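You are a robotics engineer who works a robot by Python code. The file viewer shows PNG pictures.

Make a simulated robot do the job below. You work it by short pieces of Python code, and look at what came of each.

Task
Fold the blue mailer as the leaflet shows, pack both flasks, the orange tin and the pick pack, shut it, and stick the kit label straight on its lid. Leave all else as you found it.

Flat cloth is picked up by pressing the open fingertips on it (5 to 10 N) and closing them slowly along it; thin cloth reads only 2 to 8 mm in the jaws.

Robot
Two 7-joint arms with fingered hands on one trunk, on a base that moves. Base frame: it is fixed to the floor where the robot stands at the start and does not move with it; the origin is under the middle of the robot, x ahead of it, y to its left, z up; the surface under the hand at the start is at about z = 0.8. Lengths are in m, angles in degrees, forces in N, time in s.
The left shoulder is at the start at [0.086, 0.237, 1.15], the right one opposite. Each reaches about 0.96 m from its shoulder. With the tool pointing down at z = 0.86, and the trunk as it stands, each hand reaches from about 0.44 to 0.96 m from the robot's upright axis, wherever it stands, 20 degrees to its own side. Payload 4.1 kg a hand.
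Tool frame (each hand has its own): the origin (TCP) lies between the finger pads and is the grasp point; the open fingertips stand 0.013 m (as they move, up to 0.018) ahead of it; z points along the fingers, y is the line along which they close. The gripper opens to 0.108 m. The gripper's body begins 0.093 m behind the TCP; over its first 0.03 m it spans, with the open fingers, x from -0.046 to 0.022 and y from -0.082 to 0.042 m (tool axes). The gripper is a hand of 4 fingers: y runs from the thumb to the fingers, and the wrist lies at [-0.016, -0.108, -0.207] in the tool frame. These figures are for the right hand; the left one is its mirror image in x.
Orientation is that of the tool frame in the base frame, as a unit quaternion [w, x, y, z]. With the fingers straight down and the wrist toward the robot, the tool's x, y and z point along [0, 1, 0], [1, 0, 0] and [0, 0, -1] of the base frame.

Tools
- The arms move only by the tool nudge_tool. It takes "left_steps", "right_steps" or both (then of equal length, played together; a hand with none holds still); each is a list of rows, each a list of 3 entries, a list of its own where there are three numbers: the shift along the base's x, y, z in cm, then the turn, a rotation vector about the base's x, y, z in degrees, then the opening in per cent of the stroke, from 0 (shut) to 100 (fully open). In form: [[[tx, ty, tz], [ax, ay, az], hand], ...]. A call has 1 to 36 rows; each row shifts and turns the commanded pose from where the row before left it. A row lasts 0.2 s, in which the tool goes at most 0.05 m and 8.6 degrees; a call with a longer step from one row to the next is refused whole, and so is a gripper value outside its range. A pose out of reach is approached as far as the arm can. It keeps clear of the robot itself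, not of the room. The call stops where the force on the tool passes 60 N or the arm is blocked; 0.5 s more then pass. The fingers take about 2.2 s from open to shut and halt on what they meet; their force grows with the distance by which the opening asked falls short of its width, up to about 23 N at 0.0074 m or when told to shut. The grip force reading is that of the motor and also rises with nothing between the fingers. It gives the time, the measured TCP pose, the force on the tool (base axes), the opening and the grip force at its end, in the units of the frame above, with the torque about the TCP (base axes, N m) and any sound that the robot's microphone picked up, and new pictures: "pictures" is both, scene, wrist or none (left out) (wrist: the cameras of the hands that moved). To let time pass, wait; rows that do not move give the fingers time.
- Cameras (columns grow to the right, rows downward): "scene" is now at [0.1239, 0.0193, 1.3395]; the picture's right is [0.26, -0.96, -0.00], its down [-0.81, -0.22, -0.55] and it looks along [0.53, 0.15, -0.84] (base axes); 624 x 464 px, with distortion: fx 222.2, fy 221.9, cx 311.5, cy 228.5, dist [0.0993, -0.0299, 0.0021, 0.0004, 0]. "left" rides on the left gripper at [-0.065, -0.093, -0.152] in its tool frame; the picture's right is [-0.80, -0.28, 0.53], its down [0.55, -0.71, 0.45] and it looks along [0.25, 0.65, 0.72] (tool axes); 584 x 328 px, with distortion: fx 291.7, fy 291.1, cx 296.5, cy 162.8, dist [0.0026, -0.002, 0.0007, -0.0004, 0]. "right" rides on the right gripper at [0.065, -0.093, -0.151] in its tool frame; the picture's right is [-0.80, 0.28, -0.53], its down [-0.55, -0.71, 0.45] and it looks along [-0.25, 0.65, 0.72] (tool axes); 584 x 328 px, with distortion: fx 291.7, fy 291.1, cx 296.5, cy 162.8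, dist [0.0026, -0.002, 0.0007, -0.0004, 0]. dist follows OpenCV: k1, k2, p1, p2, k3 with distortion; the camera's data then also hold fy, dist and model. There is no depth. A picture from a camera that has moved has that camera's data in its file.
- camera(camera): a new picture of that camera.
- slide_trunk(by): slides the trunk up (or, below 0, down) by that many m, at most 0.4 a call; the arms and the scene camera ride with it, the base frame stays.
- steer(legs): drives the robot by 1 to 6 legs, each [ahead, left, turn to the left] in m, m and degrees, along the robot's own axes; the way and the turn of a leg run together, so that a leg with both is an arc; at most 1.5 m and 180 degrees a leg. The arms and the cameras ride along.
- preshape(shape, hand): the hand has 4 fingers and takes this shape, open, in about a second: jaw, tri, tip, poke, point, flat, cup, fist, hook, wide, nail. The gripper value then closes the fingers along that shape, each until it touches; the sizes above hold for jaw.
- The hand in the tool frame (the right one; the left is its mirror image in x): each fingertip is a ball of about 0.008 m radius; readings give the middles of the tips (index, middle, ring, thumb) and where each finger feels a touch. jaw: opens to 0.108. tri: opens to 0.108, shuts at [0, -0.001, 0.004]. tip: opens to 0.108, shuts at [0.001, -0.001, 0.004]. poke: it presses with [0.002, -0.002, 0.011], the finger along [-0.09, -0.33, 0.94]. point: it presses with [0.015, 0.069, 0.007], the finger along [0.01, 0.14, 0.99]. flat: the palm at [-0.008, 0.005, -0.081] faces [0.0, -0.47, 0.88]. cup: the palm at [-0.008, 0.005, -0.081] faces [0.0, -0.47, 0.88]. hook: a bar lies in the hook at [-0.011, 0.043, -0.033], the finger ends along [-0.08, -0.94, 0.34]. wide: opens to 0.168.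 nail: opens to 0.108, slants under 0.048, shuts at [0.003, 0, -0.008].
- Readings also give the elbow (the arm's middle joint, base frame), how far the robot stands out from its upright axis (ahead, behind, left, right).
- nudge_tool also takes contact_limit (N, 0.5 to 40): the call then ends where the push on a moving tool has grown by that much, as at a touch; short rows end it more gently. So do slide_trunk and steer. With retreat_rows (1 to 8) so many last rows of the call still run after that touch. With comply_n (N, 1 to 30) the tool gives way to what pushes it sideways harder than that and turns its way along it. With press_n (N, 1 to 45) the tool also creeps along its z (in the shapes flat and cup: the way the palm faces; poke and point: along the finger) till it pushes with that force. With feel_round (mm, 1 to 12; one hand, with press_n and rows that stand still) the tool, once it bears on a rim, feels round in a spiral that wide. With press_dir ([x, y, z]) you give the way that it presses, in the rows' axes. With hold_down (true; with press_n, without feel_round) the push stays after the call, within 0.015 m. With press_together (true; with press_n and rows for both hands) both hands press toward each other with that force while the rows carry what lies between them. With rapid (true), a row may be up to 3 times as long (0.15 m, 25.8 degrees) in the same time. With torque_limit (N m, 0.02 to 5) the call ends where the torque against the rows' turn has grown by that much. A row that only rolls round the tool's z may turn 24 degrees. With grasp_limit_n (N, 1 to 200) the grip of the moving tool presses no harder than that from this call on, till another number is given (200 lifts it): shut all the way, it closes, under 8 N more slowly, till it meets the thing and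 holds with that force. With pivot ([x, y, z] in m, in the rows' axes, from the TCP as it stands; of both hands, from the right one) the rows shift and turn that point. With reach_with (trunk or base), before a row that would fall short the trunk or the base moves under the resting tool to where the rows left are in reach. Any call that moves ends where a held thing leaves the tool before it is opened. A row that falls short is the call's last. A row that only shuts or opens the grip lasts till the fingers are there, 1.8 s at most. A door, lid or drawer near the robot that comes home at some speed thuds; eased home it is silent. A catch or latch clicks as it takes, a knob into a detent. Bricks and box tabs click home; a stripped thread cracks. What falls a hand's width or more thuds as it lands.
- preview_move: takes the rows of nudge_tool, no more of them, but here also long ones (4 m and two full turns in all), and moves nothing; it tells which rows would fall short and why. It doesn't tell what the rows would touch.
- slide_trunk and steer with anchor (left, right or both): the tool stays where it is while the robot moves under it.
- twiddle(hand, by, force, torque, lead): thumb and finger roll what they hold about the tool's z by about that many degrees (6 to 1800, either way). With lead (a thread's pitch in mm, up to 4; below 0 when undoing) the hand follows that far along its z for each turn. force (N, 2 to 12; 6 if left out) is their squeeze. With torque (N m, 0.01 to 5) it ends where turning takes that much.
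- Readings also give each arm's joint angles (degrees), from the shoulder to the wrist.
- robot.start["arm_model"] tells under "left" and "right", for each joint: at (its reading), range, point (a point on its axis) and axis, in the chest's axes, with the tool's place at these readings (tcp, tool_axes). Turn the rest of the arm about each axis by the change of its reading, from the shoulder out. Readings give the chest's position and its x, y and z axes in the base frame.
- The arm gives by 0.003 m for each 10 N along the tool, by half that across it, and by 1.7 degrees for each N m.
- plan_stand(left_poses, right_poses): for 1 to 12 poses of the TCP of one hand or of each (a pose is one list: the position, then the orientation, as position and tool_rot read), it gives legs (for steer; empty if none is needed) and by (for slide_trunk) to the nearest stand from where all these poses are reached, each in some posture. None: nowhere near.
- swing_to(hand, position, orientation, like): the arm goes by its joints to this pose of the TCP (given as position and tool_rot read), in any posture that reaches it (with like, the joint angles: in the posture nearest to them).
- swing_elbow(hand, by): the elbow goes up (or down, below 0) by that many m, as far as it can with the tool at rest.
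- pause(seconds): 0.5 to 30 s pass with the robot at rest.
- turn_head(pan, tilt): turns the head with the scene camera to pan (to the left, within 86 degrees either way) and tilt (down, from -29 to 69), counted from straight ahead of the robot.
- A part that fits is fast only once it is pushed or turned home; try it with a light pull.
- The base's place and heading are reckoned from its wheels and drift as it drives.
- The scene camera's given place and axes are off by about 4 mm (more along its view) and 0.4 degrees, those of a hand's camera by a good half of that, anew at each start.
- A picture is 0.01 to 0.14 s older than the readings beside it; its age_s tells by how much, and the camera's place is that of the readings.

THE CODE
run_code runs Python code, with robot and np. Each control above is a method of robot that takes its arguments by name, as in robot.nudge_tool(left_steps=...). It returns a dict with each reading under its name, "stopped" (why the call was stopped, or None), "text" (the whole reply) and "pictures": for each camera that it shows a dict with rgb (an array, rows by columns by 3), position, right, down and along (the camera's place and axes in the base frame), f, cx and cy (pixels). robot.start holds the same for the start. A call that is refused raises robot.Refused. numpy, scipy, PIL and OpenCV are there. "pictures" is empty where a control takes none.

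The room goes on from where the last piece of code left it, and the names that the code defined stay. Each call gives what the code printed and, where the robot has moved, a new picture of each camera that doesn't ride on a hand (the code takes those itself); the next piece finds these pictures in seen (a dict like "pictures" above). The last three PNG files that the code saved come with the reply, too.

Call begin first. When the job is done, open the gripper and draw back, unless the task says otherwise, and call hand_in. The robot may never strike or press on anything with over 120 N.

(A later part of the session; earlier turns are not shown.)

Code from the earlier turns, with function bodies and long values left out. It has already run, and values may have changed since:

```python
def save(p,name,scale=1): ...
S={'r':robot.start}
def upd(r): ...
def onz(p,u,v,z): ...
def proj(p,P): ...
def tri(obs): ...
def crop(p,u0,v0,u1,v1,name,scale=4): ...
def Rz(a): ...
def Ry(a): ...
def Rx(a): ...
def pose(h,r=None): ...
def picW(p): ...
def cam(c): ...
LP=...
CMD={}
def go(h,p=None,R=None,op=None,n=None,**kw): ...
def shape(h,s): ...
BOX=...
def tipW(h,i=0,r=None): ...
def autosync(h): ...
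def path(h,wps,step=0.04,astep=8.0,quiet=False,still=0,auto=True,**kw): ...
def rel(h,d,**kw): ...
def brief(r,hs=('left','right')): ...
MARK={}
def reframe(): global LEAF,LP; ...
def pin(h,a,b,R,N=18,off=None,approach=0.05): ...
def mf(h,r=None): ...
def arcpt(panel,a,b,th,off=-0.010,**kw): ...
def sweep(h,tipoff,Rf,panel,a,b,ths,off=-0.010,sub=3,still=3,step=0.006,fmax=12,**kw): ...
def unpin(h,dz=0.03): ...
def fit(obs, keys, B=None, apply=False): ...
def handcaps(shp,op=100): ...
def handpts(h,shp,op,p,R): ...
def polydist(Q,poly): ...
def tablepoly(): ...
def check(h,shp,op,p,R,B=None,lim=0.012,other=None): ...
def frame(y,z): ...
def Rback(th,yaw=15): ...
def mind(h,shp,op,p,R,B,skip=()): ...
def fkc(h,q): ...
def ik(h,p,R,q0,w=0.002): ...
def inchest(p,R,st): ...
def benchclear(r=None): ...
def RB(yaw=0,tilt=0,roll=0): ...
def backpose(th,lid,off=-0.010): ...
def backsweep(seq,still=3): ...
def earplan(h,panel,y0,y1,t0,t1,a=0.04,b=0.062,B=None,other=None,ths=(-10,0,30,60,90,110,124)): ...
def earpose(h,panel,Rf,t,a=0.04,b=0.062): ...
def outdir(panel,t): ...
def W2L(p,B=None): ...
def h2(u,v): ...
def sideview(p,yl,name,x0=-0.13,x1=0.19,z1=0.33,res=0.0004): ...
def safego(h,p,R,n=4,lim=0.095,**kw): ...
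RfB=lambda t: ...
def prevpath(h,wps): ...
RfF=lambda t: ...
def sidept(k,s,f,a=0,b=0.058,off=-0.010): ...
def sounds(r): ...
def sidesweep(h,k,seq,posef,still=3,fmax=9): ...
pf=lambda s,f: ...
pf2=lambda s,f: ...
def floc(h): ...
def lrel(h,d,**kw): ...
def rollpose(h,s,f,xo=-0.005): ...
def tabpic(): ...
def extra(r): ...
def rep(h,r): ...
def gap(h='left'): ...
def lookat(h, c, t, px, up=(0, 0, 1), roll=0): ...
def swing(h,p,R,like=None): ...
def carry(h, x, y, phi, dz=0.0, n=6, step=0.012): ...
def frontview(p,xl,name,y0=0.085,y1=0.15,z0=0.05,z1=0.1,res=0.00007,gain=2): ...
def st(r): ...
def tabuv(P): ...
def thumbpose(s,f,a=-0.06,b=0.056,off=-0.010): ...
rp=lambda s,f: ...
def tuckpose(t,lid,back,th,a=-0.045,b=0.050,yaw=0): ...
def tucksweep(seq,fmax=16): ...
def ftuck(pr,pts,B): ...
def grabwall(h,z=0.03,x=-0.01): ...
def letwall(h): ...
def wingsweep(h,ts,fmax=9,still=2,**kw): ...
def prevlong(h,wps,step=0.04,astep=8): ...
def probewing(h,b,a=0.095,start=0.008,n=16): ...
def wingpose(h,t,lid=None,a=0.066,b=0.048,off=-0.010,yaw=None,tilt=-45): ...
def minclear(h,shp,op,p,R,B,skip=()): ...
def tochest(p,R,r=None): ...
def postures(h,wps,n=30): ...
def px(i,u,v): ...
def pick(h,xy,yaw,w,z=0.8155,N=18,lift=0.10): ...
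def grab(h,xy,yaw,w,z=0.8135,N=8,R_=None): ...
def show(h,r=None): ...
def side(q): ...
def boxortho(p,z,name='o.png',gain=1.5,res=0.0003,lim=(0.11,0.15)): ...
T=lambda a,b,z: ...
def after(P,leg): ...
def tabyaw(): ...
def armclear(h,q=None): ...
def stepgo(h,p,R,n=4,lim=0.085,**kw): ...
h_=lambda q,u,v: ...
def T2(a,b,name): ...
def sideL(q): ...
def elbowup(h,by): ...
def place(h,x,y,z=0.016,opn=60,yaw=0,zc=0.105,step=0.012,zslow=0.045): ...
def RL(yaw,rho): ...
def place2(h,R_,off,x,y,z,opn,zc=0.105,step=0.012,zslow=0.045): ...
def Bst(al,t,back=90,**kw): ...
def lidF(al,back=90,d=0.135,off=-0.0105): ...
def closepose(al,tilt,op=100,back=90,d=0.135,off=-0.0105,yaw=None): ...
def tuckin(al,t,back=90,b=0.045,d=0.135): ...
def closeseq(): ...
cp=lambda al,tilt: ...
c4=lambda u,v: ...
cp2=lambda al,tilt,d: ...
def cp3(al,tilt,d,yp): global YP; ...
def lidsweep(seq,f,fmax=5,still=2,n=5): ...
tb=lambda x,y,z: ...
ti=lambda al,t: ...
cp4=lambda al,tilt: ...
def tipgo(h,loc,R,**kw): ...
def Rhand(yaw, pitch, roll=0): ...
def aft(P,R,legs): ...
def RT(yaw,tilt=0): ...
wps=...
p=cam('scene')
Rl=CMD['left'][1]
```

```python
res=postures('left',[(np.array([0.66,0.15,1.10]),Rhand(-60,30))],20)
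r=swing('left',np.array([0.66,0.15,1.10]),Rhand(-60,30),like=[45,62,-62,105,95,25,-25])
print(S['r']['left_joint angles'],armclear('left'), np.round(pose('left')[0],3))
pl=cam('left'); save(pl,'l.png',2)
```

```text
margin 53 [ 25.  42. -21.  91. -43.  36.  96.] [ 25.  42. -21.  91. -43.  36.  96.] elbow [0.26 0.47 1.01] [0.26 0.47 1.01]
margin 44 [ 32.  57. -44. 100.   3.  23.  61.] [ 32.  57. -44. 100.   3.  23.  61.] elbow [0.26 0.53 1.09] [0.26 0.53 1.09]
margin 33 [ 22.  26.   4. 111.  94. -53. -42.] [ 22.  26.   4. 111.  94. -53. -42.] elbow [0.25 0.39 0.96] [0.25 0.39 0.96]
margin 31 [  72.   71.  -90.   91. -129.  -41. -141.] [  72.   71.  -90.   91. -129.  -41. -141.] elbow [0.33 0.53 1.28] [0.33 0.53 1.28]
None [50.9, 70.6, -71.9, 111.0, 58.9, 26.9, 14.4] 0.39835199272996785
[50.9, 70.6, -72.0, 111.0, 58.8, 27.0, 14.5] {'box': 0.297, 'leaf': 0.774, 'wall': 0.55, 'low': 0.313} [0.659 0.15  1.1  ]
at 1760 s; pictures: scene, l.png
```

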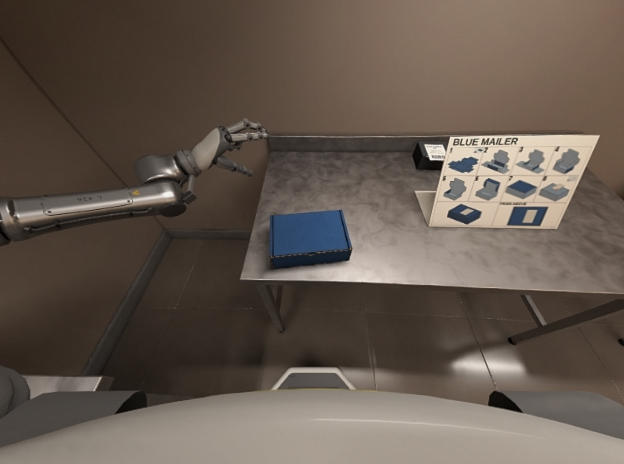

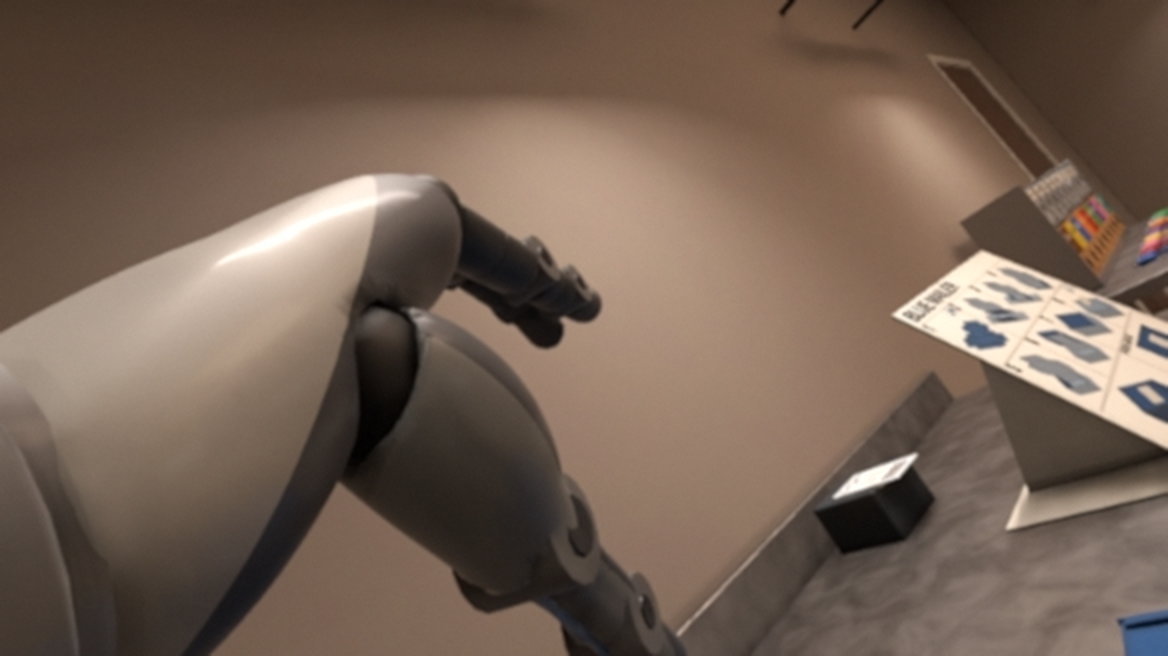

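```python
r=stepgo('left',np.array([0.61,0.25,1.12]),Rhand(-55,30),n=2)
r=robot.steer(legs=[[0,-0.115,0],[0,0,-23]]); print(r['stopped'], r['robot x, y, heading']); upd(r); reframe()
print(np.round(tabuv(np.array([0,0,0.])),3), tabyaw(), BOX['x'],BOX['y'],BOX['phi'])
print(armclear('left'),armclear('right'))
```

```text
{'box': 0.377, 'leaf': 0.883, 'wall': 0.615, 'low': 0.332} [42.9, 86.2, -69.0, 118.1, 58.9, 34.0, 16.6]
None [-0.2647, 0.0055, -0.1]
box [0.4663 0.3401 0.    ] 29.6679 {'corner': array([0.2566, 0.4793, 0.8   ]), 'backleft': array([0.8973, 0.7442, 0.8   ]), 'frontright': array([ 0.5278, -0.1894,  0.8   ]), 'bench': array([-0.0873,  0.6524,  0.8   ]), 'rum': array([0.4999, 0.028 , 0.82  ]), 'tin': array([ 0.5752, -0.0927,  0.82  ]), 'picks': array([ 0.6862, -0.208 ,  0.82  ]), 'punch': array([0.741 , 0.1145, 0.8145]), 'labFR': array([ 1.0381, -0.0631,  0.8711]), 'labFL': array([1.0147, 0.0083, 0.871 ]), 'labBR': array([ 1.1469, -0.0242,  0.8733]), 'labBL': array([1.1229, 0.0479, 0.8733]), 'disp': array([1.039 , 0.0406, 0.8016]), 'punchdir': array([0.7413, 0.1645, 0.8147])}
[-0.42   0.345] 22.462852698877438 0.46625488085081973 0.3400857326647328 29.6679
{'box': 0.256, 'leaf': 0.512, 'wall': 0.488, 'low': 0.333} {'box': 0.731, 'leaf': 0.78, 'wall': 1.169, 'low': 0.21}
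at 1764 s; pictures: scene
```

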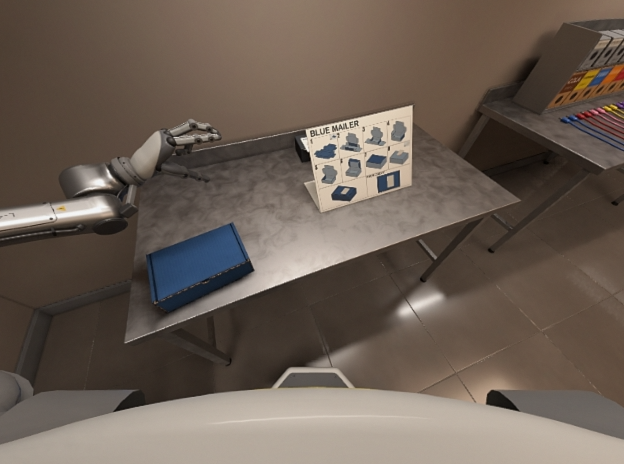

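```python
r=robot.steer(legs=[[0.25,0,0]]); print(r['stopped'], r['robot x, y, heading']); upd(r); reframe()
print(np.round(tabuv(np.array([0,0,0.])),3), tabyaw(), BOX['x'],BOX['y'],BOX['phi'])
print(armclear('left'),armclear('right'))
print(np.round(tabuv(pose('left')[0]),3))
pl=cam('left'); save(pl,'l.png',2)
```

```text
None [-0.0113, 0.0043, -0.7]
box [0.2093 0.3431 0.    ] 30.267899999999997 {'corner': array([-0.0019,  0.48  ,  0.8   ]), 'backleft': array([0.636 , 0.7516, 0.8   ]), 'frontright': array([ 0.2764, -0.1857,  0.8   ]), 'bench': array([-0.3475,  0.6496,  0.8   ]), 'rum': array([0.2462, 0.0313, 0.82  ]), 'tin': array([ 0.3228, -0.0885,  0.82  ]), 'picks': array([ 0.435 , -0.2027,  0.82  ]), 'punch': array([0.4863, 0.1204, 0.8145]), 'labFR': array([ 0.7853, -0.0541,  0.8711]), 'labFL': array([0.7612, 0.017 , 0.871 ]), 'labBR': array([ 0.8937, -0.014 ,  0.8733]), 'labBL': array([0.8689, 0.0578, 0.8733]), 'disp': array([0.7851, 0.0496, 0.8016]), 'punchdir': array([0.4861, 0.1704, 0.8147])}
[-0.186  0.442] 23.062852698877442 0.20927226235342847 0.3430537284355871 30.267899999999997
{'box': 0.331, 'leaf': 0.396, 'wall': 0.256, 'low': 0.335} {'box': 0.621, 'leaf': 0.579, 'wall': 0.941, 'low': 0.212}
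[0.469 0.448]
at 1767 s; pictures: scene, l.png
```

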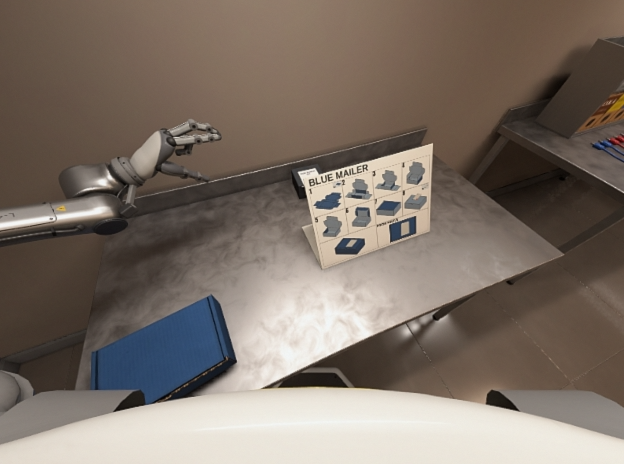

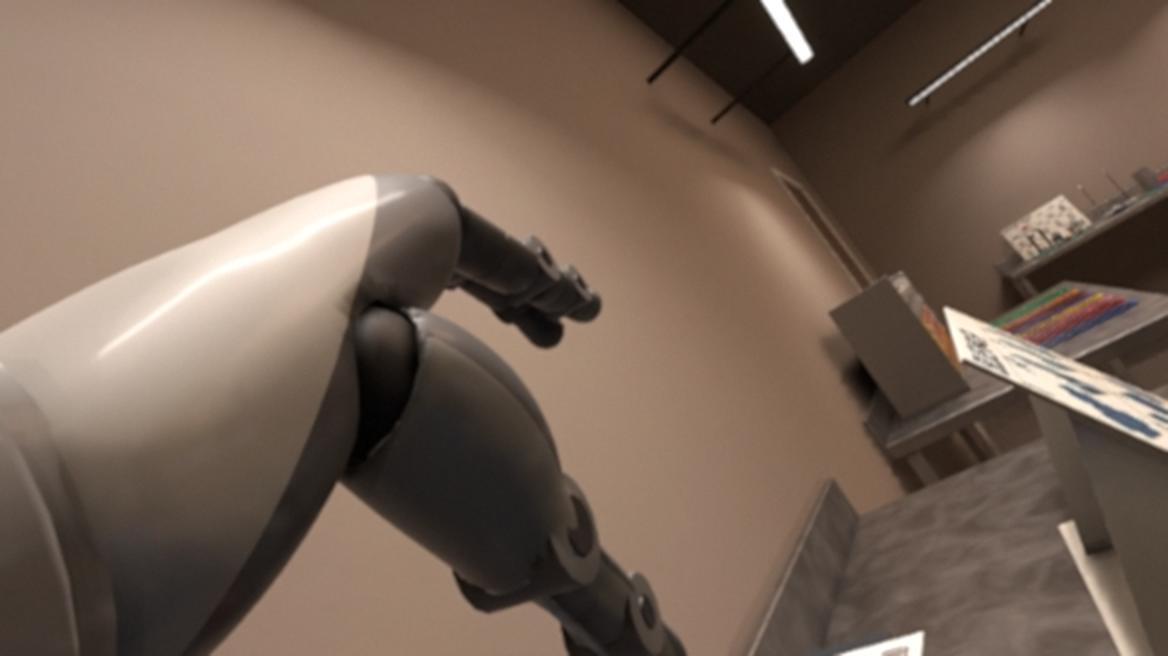

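```python
def labframe():
    FL,FR,BL,BR=[MARK[k] for k in ['labFL','labFR','labBL','labBR']]
    ax=(BL+BR-FL-FR); ax[2]=0; ax/=np.linalg.norm(ax)
    return FL.copy(),ax,np.array([ax[1],-ax[0],0]),np.degrees(np.arctan2(ax[1],ax[0]))
FL,ax,rt,lyaw=labframe(); print(FL,lyaw)
pg=FL+ax*0.016+rt*0.022
Rg=Rhand(lyaw-68,25)
hd=Rg.apply([0,0,1])*np.array([1,1,0]); hd/=np.linalg.norm(hd)
go('left',op=35,quiet=True)
r=stepgo('left',pg-hd*0.14+np.array([0,0,0.13]),Rhand(lyaw-68,45),n=3)
print(np.round(pose('left')[0],3)); show('left')
LA=cam('left'); save(LA,'l.png',2)
```

```text
[0.7612 0.017  0.871 ] 20.510488283566968
{'box': 0.284, 'leaf': 0.216, 'wall': 0.252, 'low': 0.265} [64.9, 62.7, -81.5, 109.8, 132.4, 17.5, -51.0]
[0.691 0.107 1.001]
t1772.1 z1.0010 op 0.0379 gf 0.1 F [-0.3 -0.7  0.1] touch None tips [(25.9, 4.1), (26.1, 4.1), (-8.7, -60.9), (-26.7, 2.7)]
at 1772 s; pictures: scene, l.png
```

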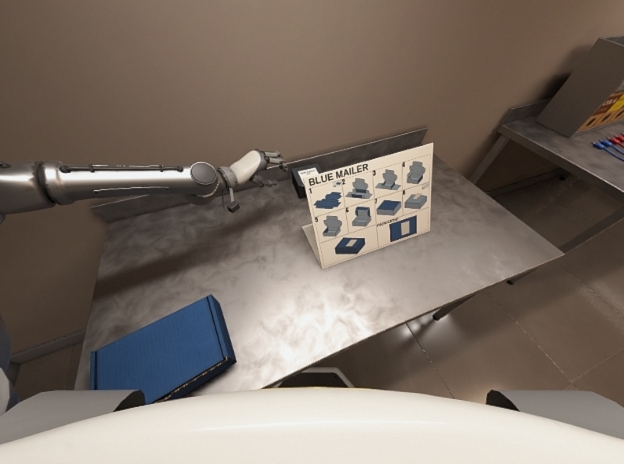

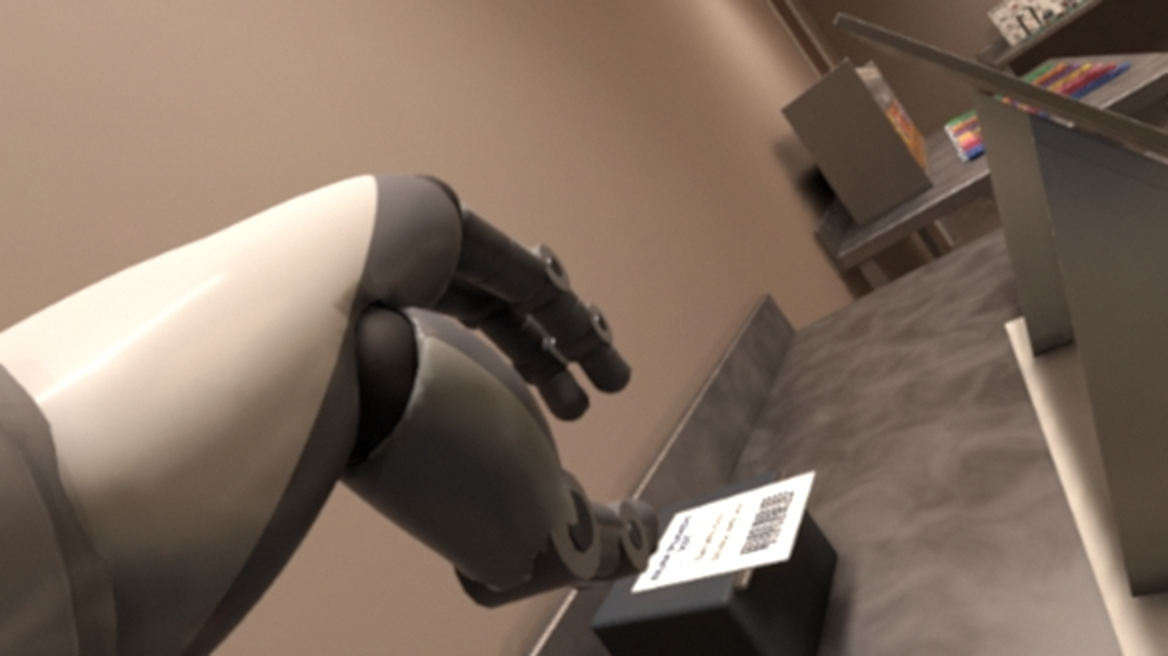

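```python
crop(LA,290,220,430,328,'a.png',8)
r=stepgo('left',pg-hd*0.10+np.array([0,0,0.04])-ax*0.02,Rhand(lyaw-68,35),n=3)
print(np.round(pose('left')[0],3)); show('left')
LB=cam('left'); save(LB,'l.png',2)
for k in ['labFL','labFR','labBL','labBR']: print(k,np.round(proj(LA,MARK[k]),1),np.round(proj(LB,MARK[k]),1))
```

```text
{'box': 0.178, 'leaf': 0.208, 'wall': 0.264, 'low': 0.143} [42.2, 47.2, -67.9, 98.0, 92.2, 20.1, -32.7]
[0.699 0.07  0.909]
t1774.5 z0.9093 op 0.0383 gf 0.1 F [-0.   0.3  0.2] touch None tips [(25.9, 4.1), (26.1, 4.1), (-8.7, -60.9), (-26.7, 2.7)]  
labFL [[398.9 278.1]] [[336.  244.9]]
labFR [[411.4 235.3]] [[368.  211.7]]
labBL [[316.8 296.1]] [[261.2 277.2]]
labBR [[338.8 257.3]] [[299.1 244.8]]
at 1775 s; pictures: scene, a.png, l.png
```

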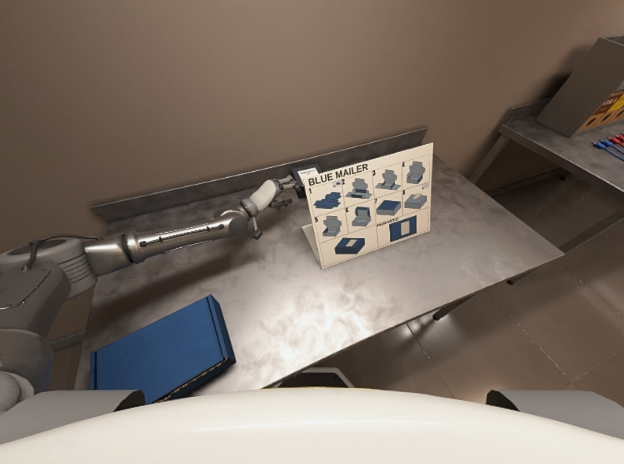

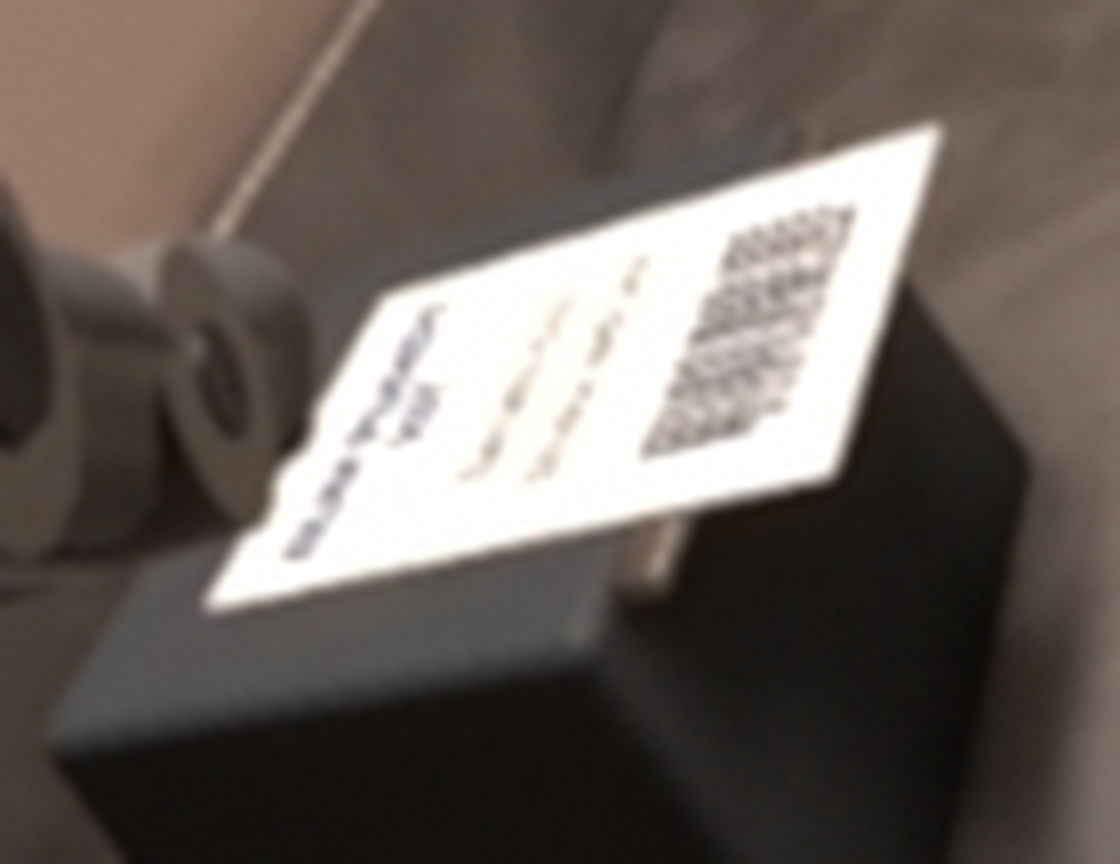

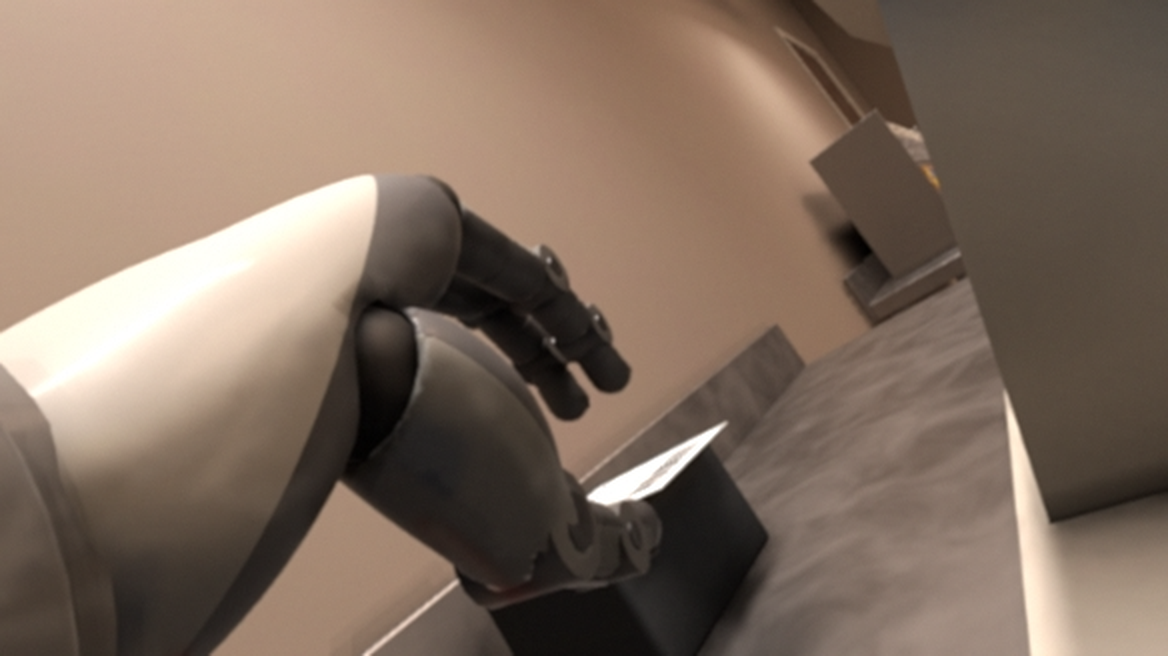

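```python
def cp(x,y,o,s): return (o[0]+(x+.5)/s-.5, o[1]+(y+.5)/s-.5)
A={'FL':cp(836,477,(290,220),8),'FR':cp(943,122,(290,220),8),'BL':cp(203,610,(290,220),8),'BR':cp(384,297,(290,220),8)}
Bp={'FL':cp(661,489,(0,0),2),'FR':cp(728,421,(0,0),2)}
for k in ['FL','FR']:
    print(k,tri([(LA,*A[k]),(LB,*Bp[k])]))
for z in (0.869,0.871,0.873):
    Q={k:onz(LA,*A[k],z) for k in A}
    print(z,{k:np.round(v,4) for k,v in Q.items()}, [round(np.linalg.norm(Q[a]-Q[b]),4) for a,b in (('FL','FR'),('BL','BR'),('FL','BL'),('FR','BR'))])
print('bar',onz(LA,*cp(690,512,(290,220),8),0.869),onz(LA,*cp(645,575,(290,220),8),0.869))
print('disp top FL',onz(LA,*cp(595,650,(290,220),8),0.870),'BL',onz(LA,*cp(47,748,(290,220),8),0.870),'FR',onz(LA,*cp(785,125,(290,220),8),0.870))
print('strut bottom',onz(LB,*cp(1052,521,(0,0),2),0.803),onz(LA,*cp(1135,597,(0,0),2),0.803))
print('plate far corner',onz(LB,*cp(1004,392,(0,0),2),0.803),onz(LA,*cp(1006,321,(0,0),2),0.803))
print('cam',LB['position'], tabuv(np.array(LB['position'])))
print(np.round(LP,3) if len(LP)<30 else (len(LP),))
```

```text
FL (array([0.7617, 0.0218, 0.8744]), [0.0005, 0.0005])
FR (array([ 0.7865, -0.0509,  0.8749]), [0.0004, 0.0004])
0.869 {'FL': array([0.7694, 0.0169, 0.869 ]), 'FR': array([ 0.7958, -0.059 ,  0.869 ]), 'BL': array([0.8822, 0.0545, 0.869 ]), 'BR': array([ 0.9077, -0.0207,  0.869 ])} [np.float64(0.0803), np.float64(0.0794), np.float64(0.1189), np.float64(0.1183)]
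0.871 {'FL': array([0.7666, 0.0189, 0.871 ]), 'FR': array([ 0.7927, -0.0561,  0.871 ]), 'BL': array([0.8781, 0.056 , 0.871 ]), 'BR': array([ 0.9033, -0.0183,  0.871 ])} [np.float64(0.0794), np.float64(0.0785), np.float64(0.1175), np.float64(0.1169)]
0.873 {'FL': array([0.7638, 0.0209, 0.873 ]), 'FR': array([ 0.7896, -0.0532,  0.873 ]), 'BL': array([0.874 , 0.0576, 0.873 ]), 'BR': array([ 0.8989, -0.0159,  0.873 ])} [np.float64(0.0785), np.float64(0.0776), np.float64(0.1161), np.float64(0.1155)]
bar [0.7908 0.025  0.869 ] [0.7908 0.0365 0.869 ]
disp top FL [0.7887 0.0504 0.87  ] BL [0.8906 0.0855 0.87  ] FR [ 0.8306 -0.0611  0.87  ]
strut bottom [ 0.6606 -0.044   0.803 ] [ 0.6594 -0.0409  0.803 ]
plate far corner [ 0.7264 -0.1798  0.803 ] [ 0.794  -0.3551  0.803 ]
cam [0.5316 0.1534 0.9204] [0.3628 0.5095]
(375,)
at 1775 s; pictures: none, as the robot has not moved
```

```python
print('strut uv',np.round(tabuv(np.array([0.66,-0.042,0.8])),3))
zl=0.8740
for k in A: MARK['lab'+k]=onz(LA,*A[k],zl)
MARK['labFL']=np.array([0.762,0.0218,zl]); MARK['labFR']=np.array([0.7872,-0.0513,zl])
FL,ax,rt,lyaw=labframe(); print(FL,lyaw)
def Rlab(yaw,beta,tau,psi): return Rz(yaw)*Rx(tau)*Ry(beta)*Rhand(-psi,0)
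PSI=47
Rg=Rlab(lyaw,24,12,PSI)
pin_=FL+ax*0.014+rt*0.029
pg=pin_-Rg.apply([0,0,0.0035])
hd=Rg.apply([0,0,1])*np.array([1,1,0]); hd/=np.linalg.norm(hd)
for nm,off in (('wrist',[0.016,-0.108,-0.207]),('cam',[-0.065,-0.093,-0.152]),('body',[0,-0.082,-0.093])):
    q=pg+Rg.apply(off); print(nm,np.round(q,3),np.round(tabuv(q),3), 'leafdist',np.round(np.min(np.linalg.norm(LP-q,axis=1)),3))
go('left',op=27,quiet=True)
r=stepgo('left',pg-hd*0.07+np.array([0,0,0.02]),Rg,n=3,lim=0.06,contact_limit=6)
print(np.round(pose('left')[0],3)); show('left')
LC=cam('left'); save(LC,'l.png',2)
p=cam('scene'); crop(p,130,140,350,290,'s.png',5)
```

```text
strut uv [0.404 0.74 ]
[0.762  0.0218 0.874 ] 18.469183385703094
wrist [0.574 0.108 0.864] [0.385 0.568] leafdist 0.137
cam [0.593 0.011 0.866] [0.363 0.664] leafdist 0.088
body [0.671 0.044 0.842] [0.448 0.665] leafdist 0.174
{'box': 0.098, 'leaf': 0.136, 'wall': 0.323, 'low': 0.085} [35.3, 32.7, -60.9, 94.4, 111.6, 42.0, -58.3]
[0.72  0.035 0.894]
t1780.0 z0.8936 op 0.0300 gf 0.0 F [-0.2  0.8  0.2] touch None tips [(22.2, 3.2), (21.1, 3.7), (-8.7, -60.9), (-23.6, 2.9)]
at 1780 s; pictures: scene, l.png, s.png
```

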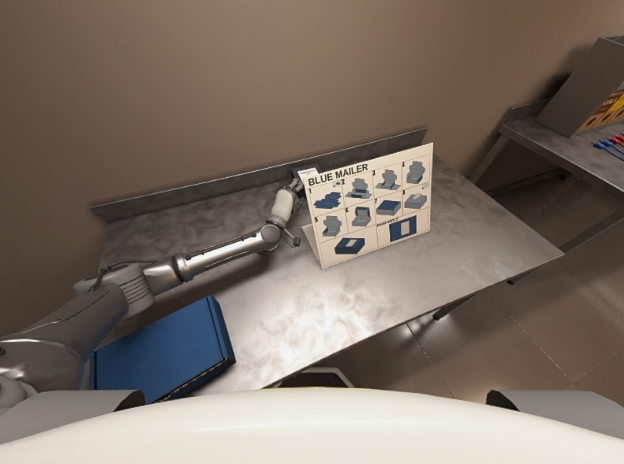

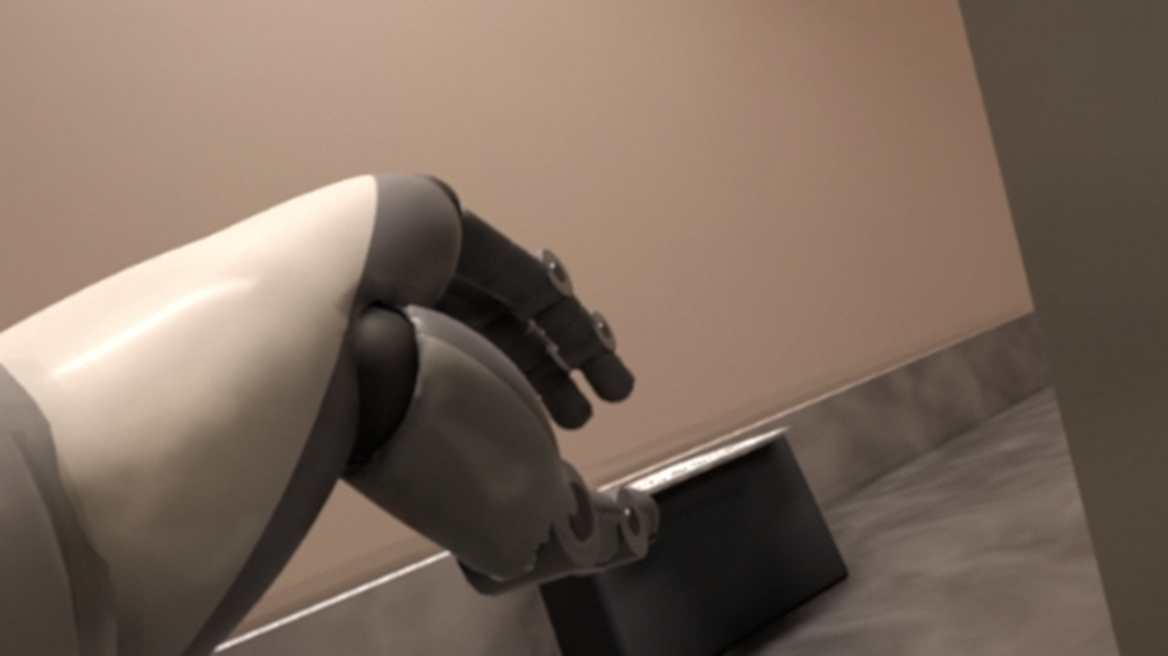

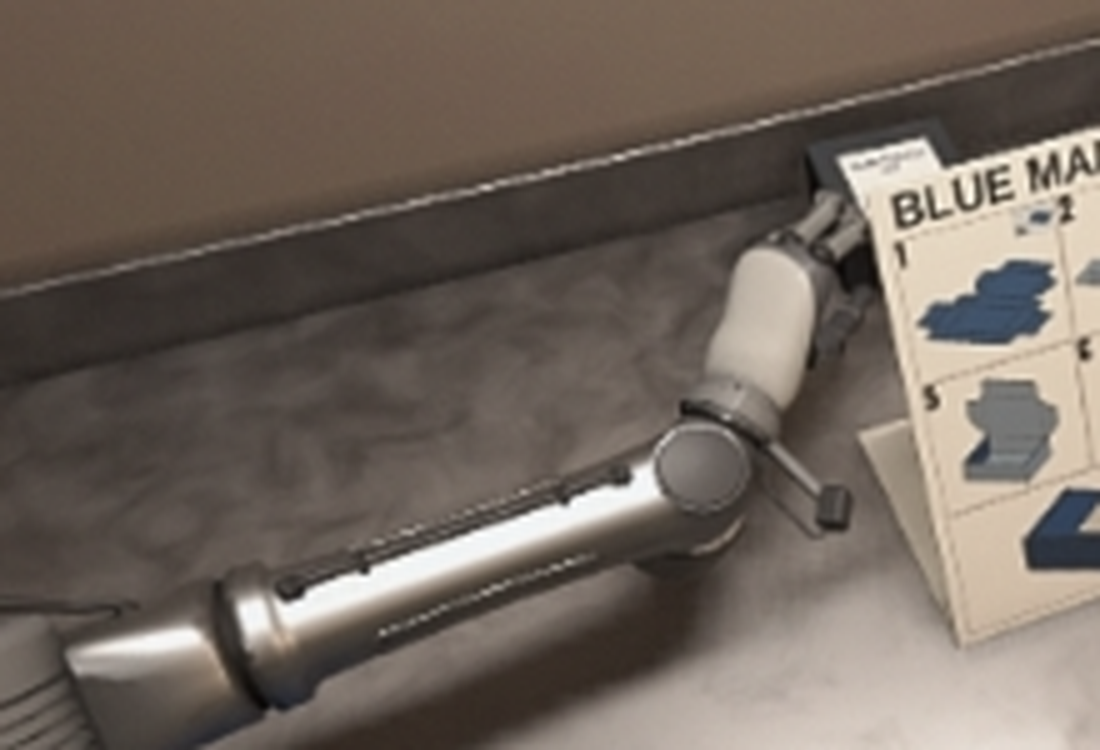

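```python
crop(LC,280,190,440,300,'a.png',7)
print(tri([(LA,*A['FR']),(LB,*Bp['FR']),(LC,*cp(792,429,(0,0),2))]))
for k in ['labFL','labFR','labBL','labBR']: print(k,np.round(proj(LC,MARK[k]),1))
elbowup('left',0.04); print(armclear('left'),S['r']['left_joint angles'])
print('disp bottom FR',onz(LC,*cp(848,574,(0,0),2),0.8),onz(LB,*cp(768,538,(0,0),2),0.8), tri([(LC,*cp(848,574,(0,0),2)),(LB,*cp(768,538,(0,0),2))]))
```

```text
(array([ 0.7859, -0.05  ,  0.8748]), [0.0005, 0.0009, 0.0011])
labFL [[323.5 245.6]]
labFR [[397.4 213.5]]
labBL [[282.  257.1]]
labBR [[338.6 233.1]]
elbow [0.34 0.4  1.04] [43.6, 35.3, -73.6, 93.8, 115.0, 52.0, -52.3] {'box': 0.128, 'leaf': 0.135, 'wall': 0.323, 'low': 0.086} None
{'box': 0.128, 'leaf': 0.135, 'wall': 0.323, 'low': 0.086} [43.6, 35.3, -73.6, 93.8, 115.0, 52.0, -52.3]
disp bottom FR [ 0.8318 -0.0604  0.8   ] [ 0.8267 -0.0596  0.8   ] (array([ 0.8234, -0.0573,  0.8019]), [0.0005, 0.0005])
at 1781 s; pictures: scene, a.png
```

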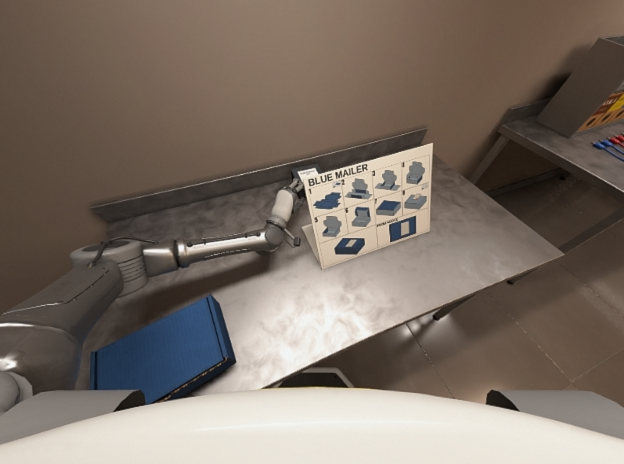

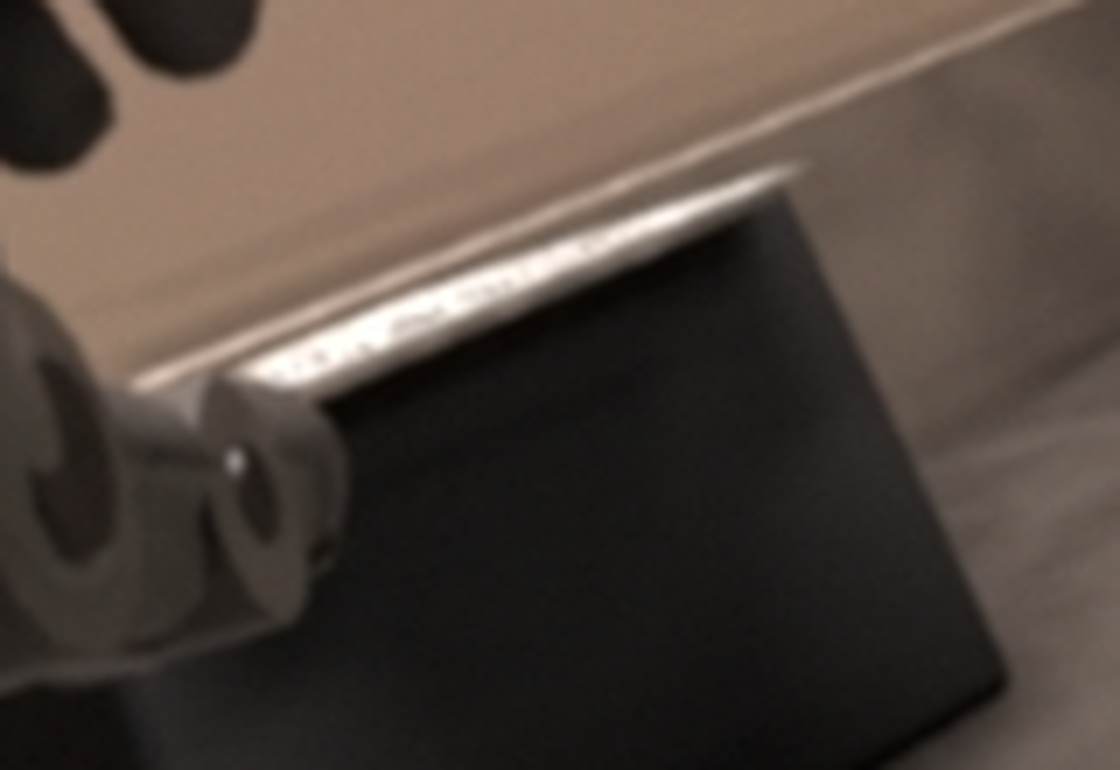

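```python
r=go('left',pg-hd*0.07,Rg,n=4,contact_limit=4)
print(armclear('left'))
if r['stopped'] is None:
    r=go('left',pg-hd*0.035,Rg,n=5,contact_limit=3,still=3)
print(armclear('left')); show('left')
LD=cam('left'); save(LD,'l.png',2)
for k in ['labFL','labFR']: print(k,np.round(proj(LD,MARK[k]),1))
```

```text
t=1782.2 stopped=None
 left p=[0.7211 0.0348 0.8745] rv=[-20.9 -61.8 -16.7] F=[-0.4 -0.2 -0.2] T=[-0.    0.02  0.03] op=0.0300 gf=0.0
{'box': 0.117, 'leaf': 0.141, 'wall': 0.323, 'low': 0.067}
t=1784.4 stopped=None
 left p=[0.751  0.0181 0.8745] rv=[-20.9 -61.8 -16.7] F=[-0.5 -0.4  0.4] T=[-0.02 -0.04 -0.05] op=0.0300 gf=0.0
  left_mean force: [ 0.27 -0.04 -0.09]
{'box': 0.134, 'leaf': 0.137, 'wall': 0.301, 'low': 0.065}
t1784.4 z0.8745 op 0.0300 gf 0.0 F [ 0.3 -0.  -0.1] touch None tips [(22.2, 3.2), (21.1, 3.7), (-8.7, -60.9), (-23.6, 2.9)]  
labFL [[292.7 224.9]]
labFR [[379.9 192.3]]
at 1784 s; pictures: scene, l.png
```

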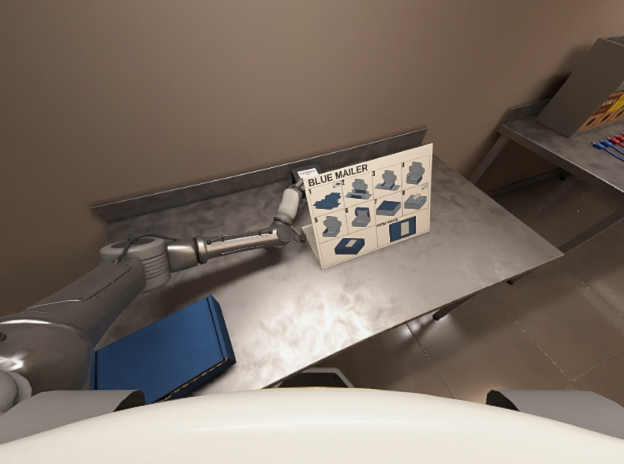

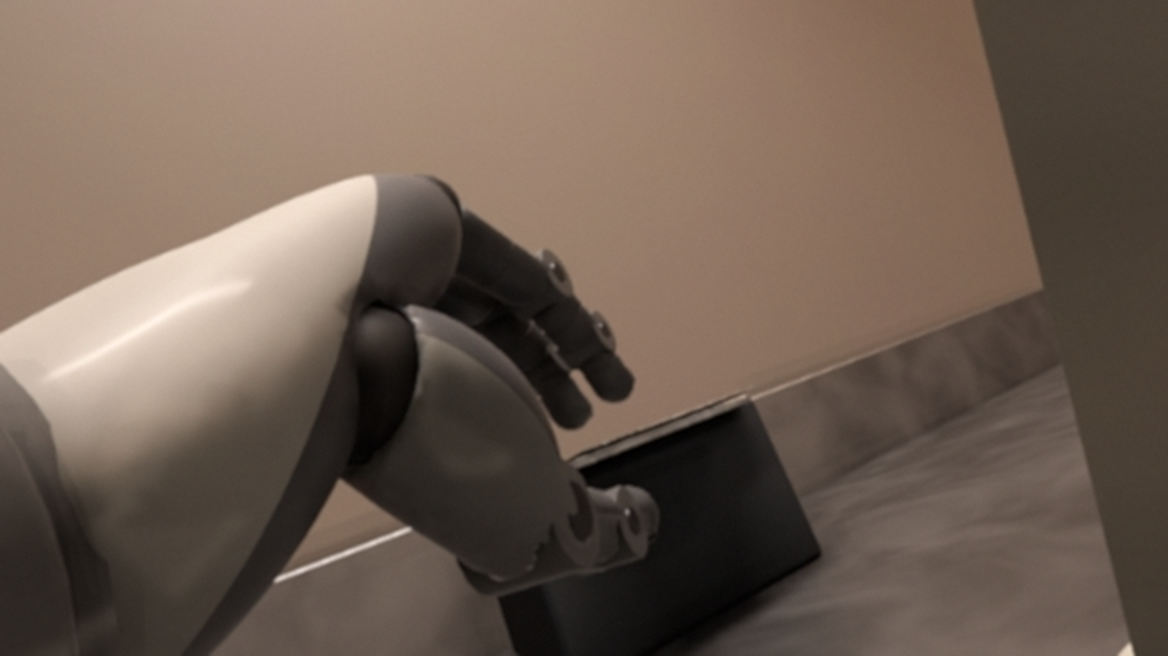

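```python
crop(LD,250,170,420,300,'a.png',7)
r=go('left',pg,Rg,n=8,contact_limit=2,still=4)
print(armclear('left')); show('left')
LE=cam('left'); crop(LE,230,130,430,300,'l.png',5)
for k in ['labFL','labFR']: print(k,np.round(proj(LE,MARK[k]),1))
```

```text
t=1787.0 stopped=None
 left p=[0.7825 0.0012 0.8748] rv=[-20.8 -61.9 -16.7] F=[ 1.1 -0.4 -0.2] T=[0.03 0.01 0.  ] op=0.0300 gf=0.1
  left_mean force: [ 0.17 -0.04 -0.12]
{'box': 0.146, 'leaf': 0.138, 'wall': 0.278, 'low': 0.065}
t1787.0 z0.8748 op 0.0300 gf 0.1 F [ 0.2 -0.  -0.1] touch None tips [(22.2, 3.2), (21.1, 3.7), (-8.7, -60.9), (-23.6, 2.9)]  
labFL [[268.3 233.8]]
labFR [[373.7 194.5]]
at 1787 s; pictures: scene, a.png, l.png
```

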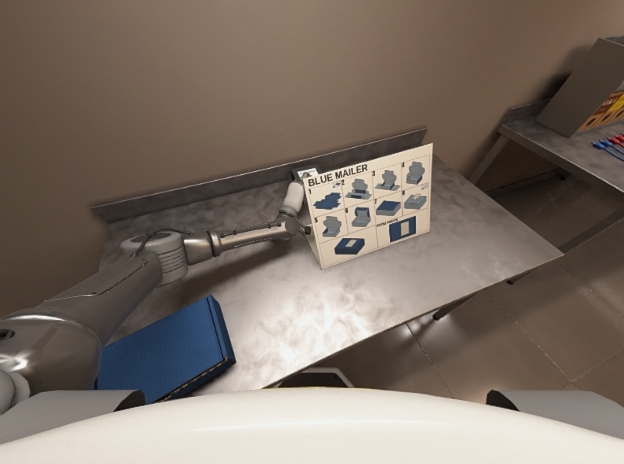

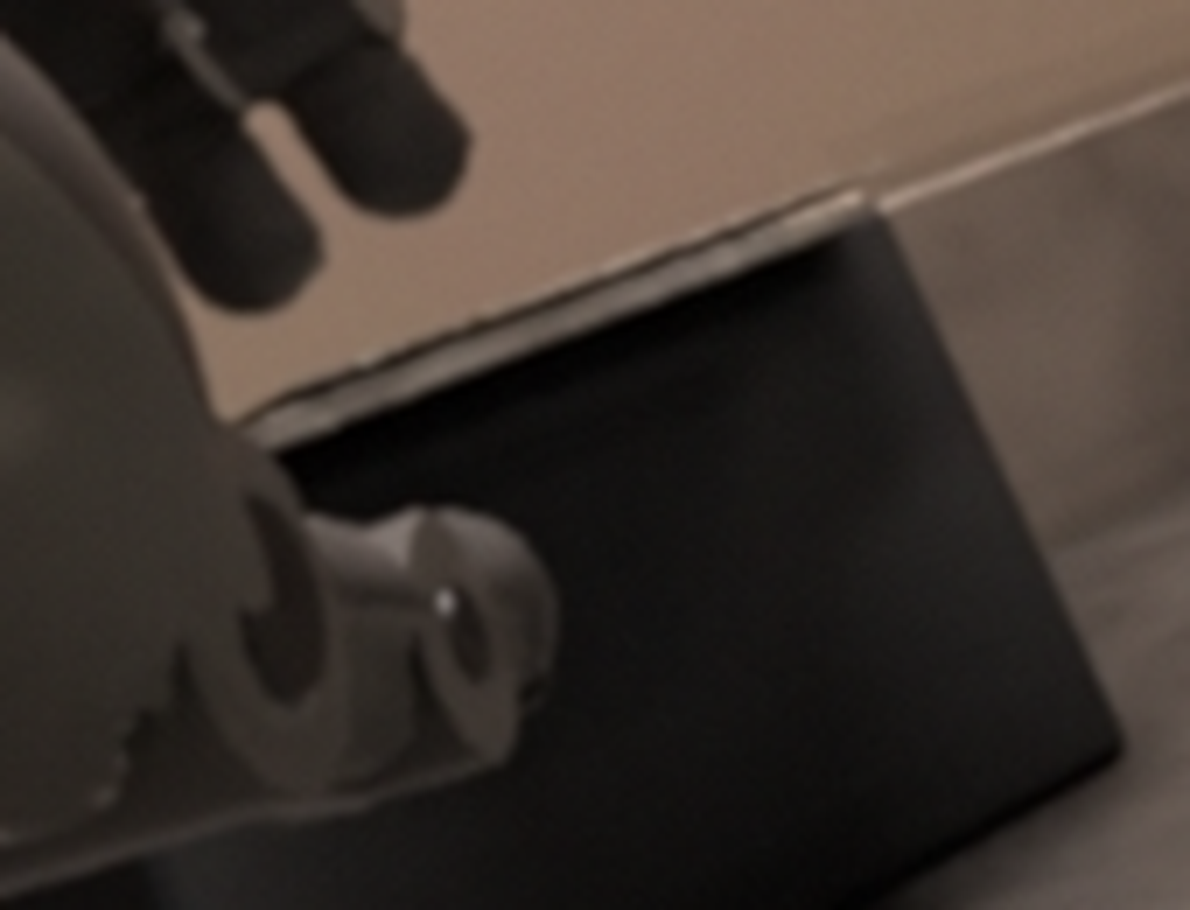

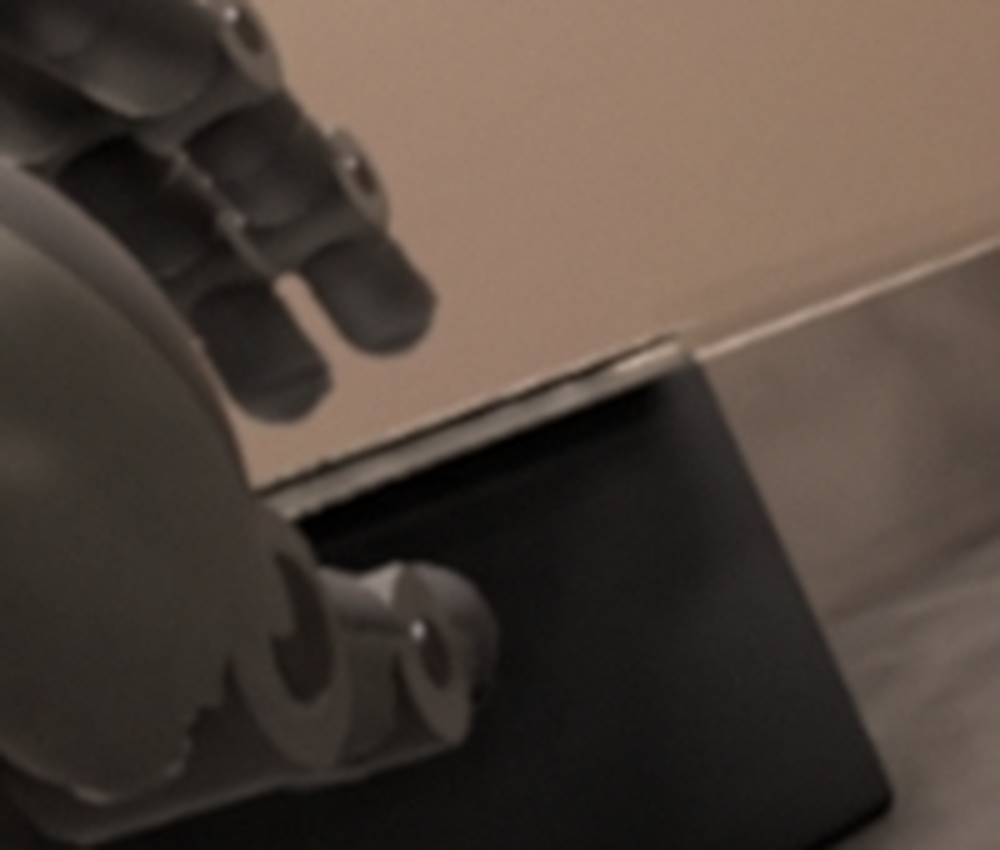

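```python
r=go('left',pg+np.array([0,0,0.002]),Rg,op=16,n=2,still=4,grasp_limit_n=6); show('left')
r=go('left',op=7,n=2,still=5); show('left')
q=cam('left'); crop(q,230,130,430,300,'l.png',5)
print(r['left_fingertips'])
```

```text
t=1788.5 stopped=None
 left p=[0.7826 0.0018 0.8753] rv=[-20.8 -61.8 -16.6] F=[-0.3  0.1 -0.6] T=[-0.02  0.02  0.02] op=0.0172 gf=0.0
  left_mean force: [-0.06 -0.03 -0.09]
t1788.5 z0.8753 op 0.0172 gf 0.0 F [-0.1 -0.  -0.1] touch None tips [(16.3, 3.6), (16.2, 4.2), (-8.7, -60.9), (-17.2, 2.5)]  
t=1790.3 stopped=None
 left p=[0.7826 0.0018 0.8754] rv=[-20.9 -61.8 -16.7] F=[0.7 0.4 0.4] T=[ 0.01 -0.01  0.  ] op=0.0069 gf=0.1
  left_mean force: [0.1  0.11 0.29]
  left_touch: [None, [0.01, 0.0048, 0.0074], None, None]
t1790.3 z0.8754 op 0.0069 gf 0.1 F [0.1 0.1 0.3] touch [None, (4.8, 7.4), None, None] tips [(12.2, 4.7), (11.2, 3.9), (-8.7, -60.9), (-11.6, 2.7)]  
[[-0.0094, 0.0122, 0.0047], [0.01, 0.0112, 0.0039], [0.0274, -0.0087, -0.0609], [-0.0003, -0.0116, 0.0027]]
at 1790 s; pictures: scene, l.png
```

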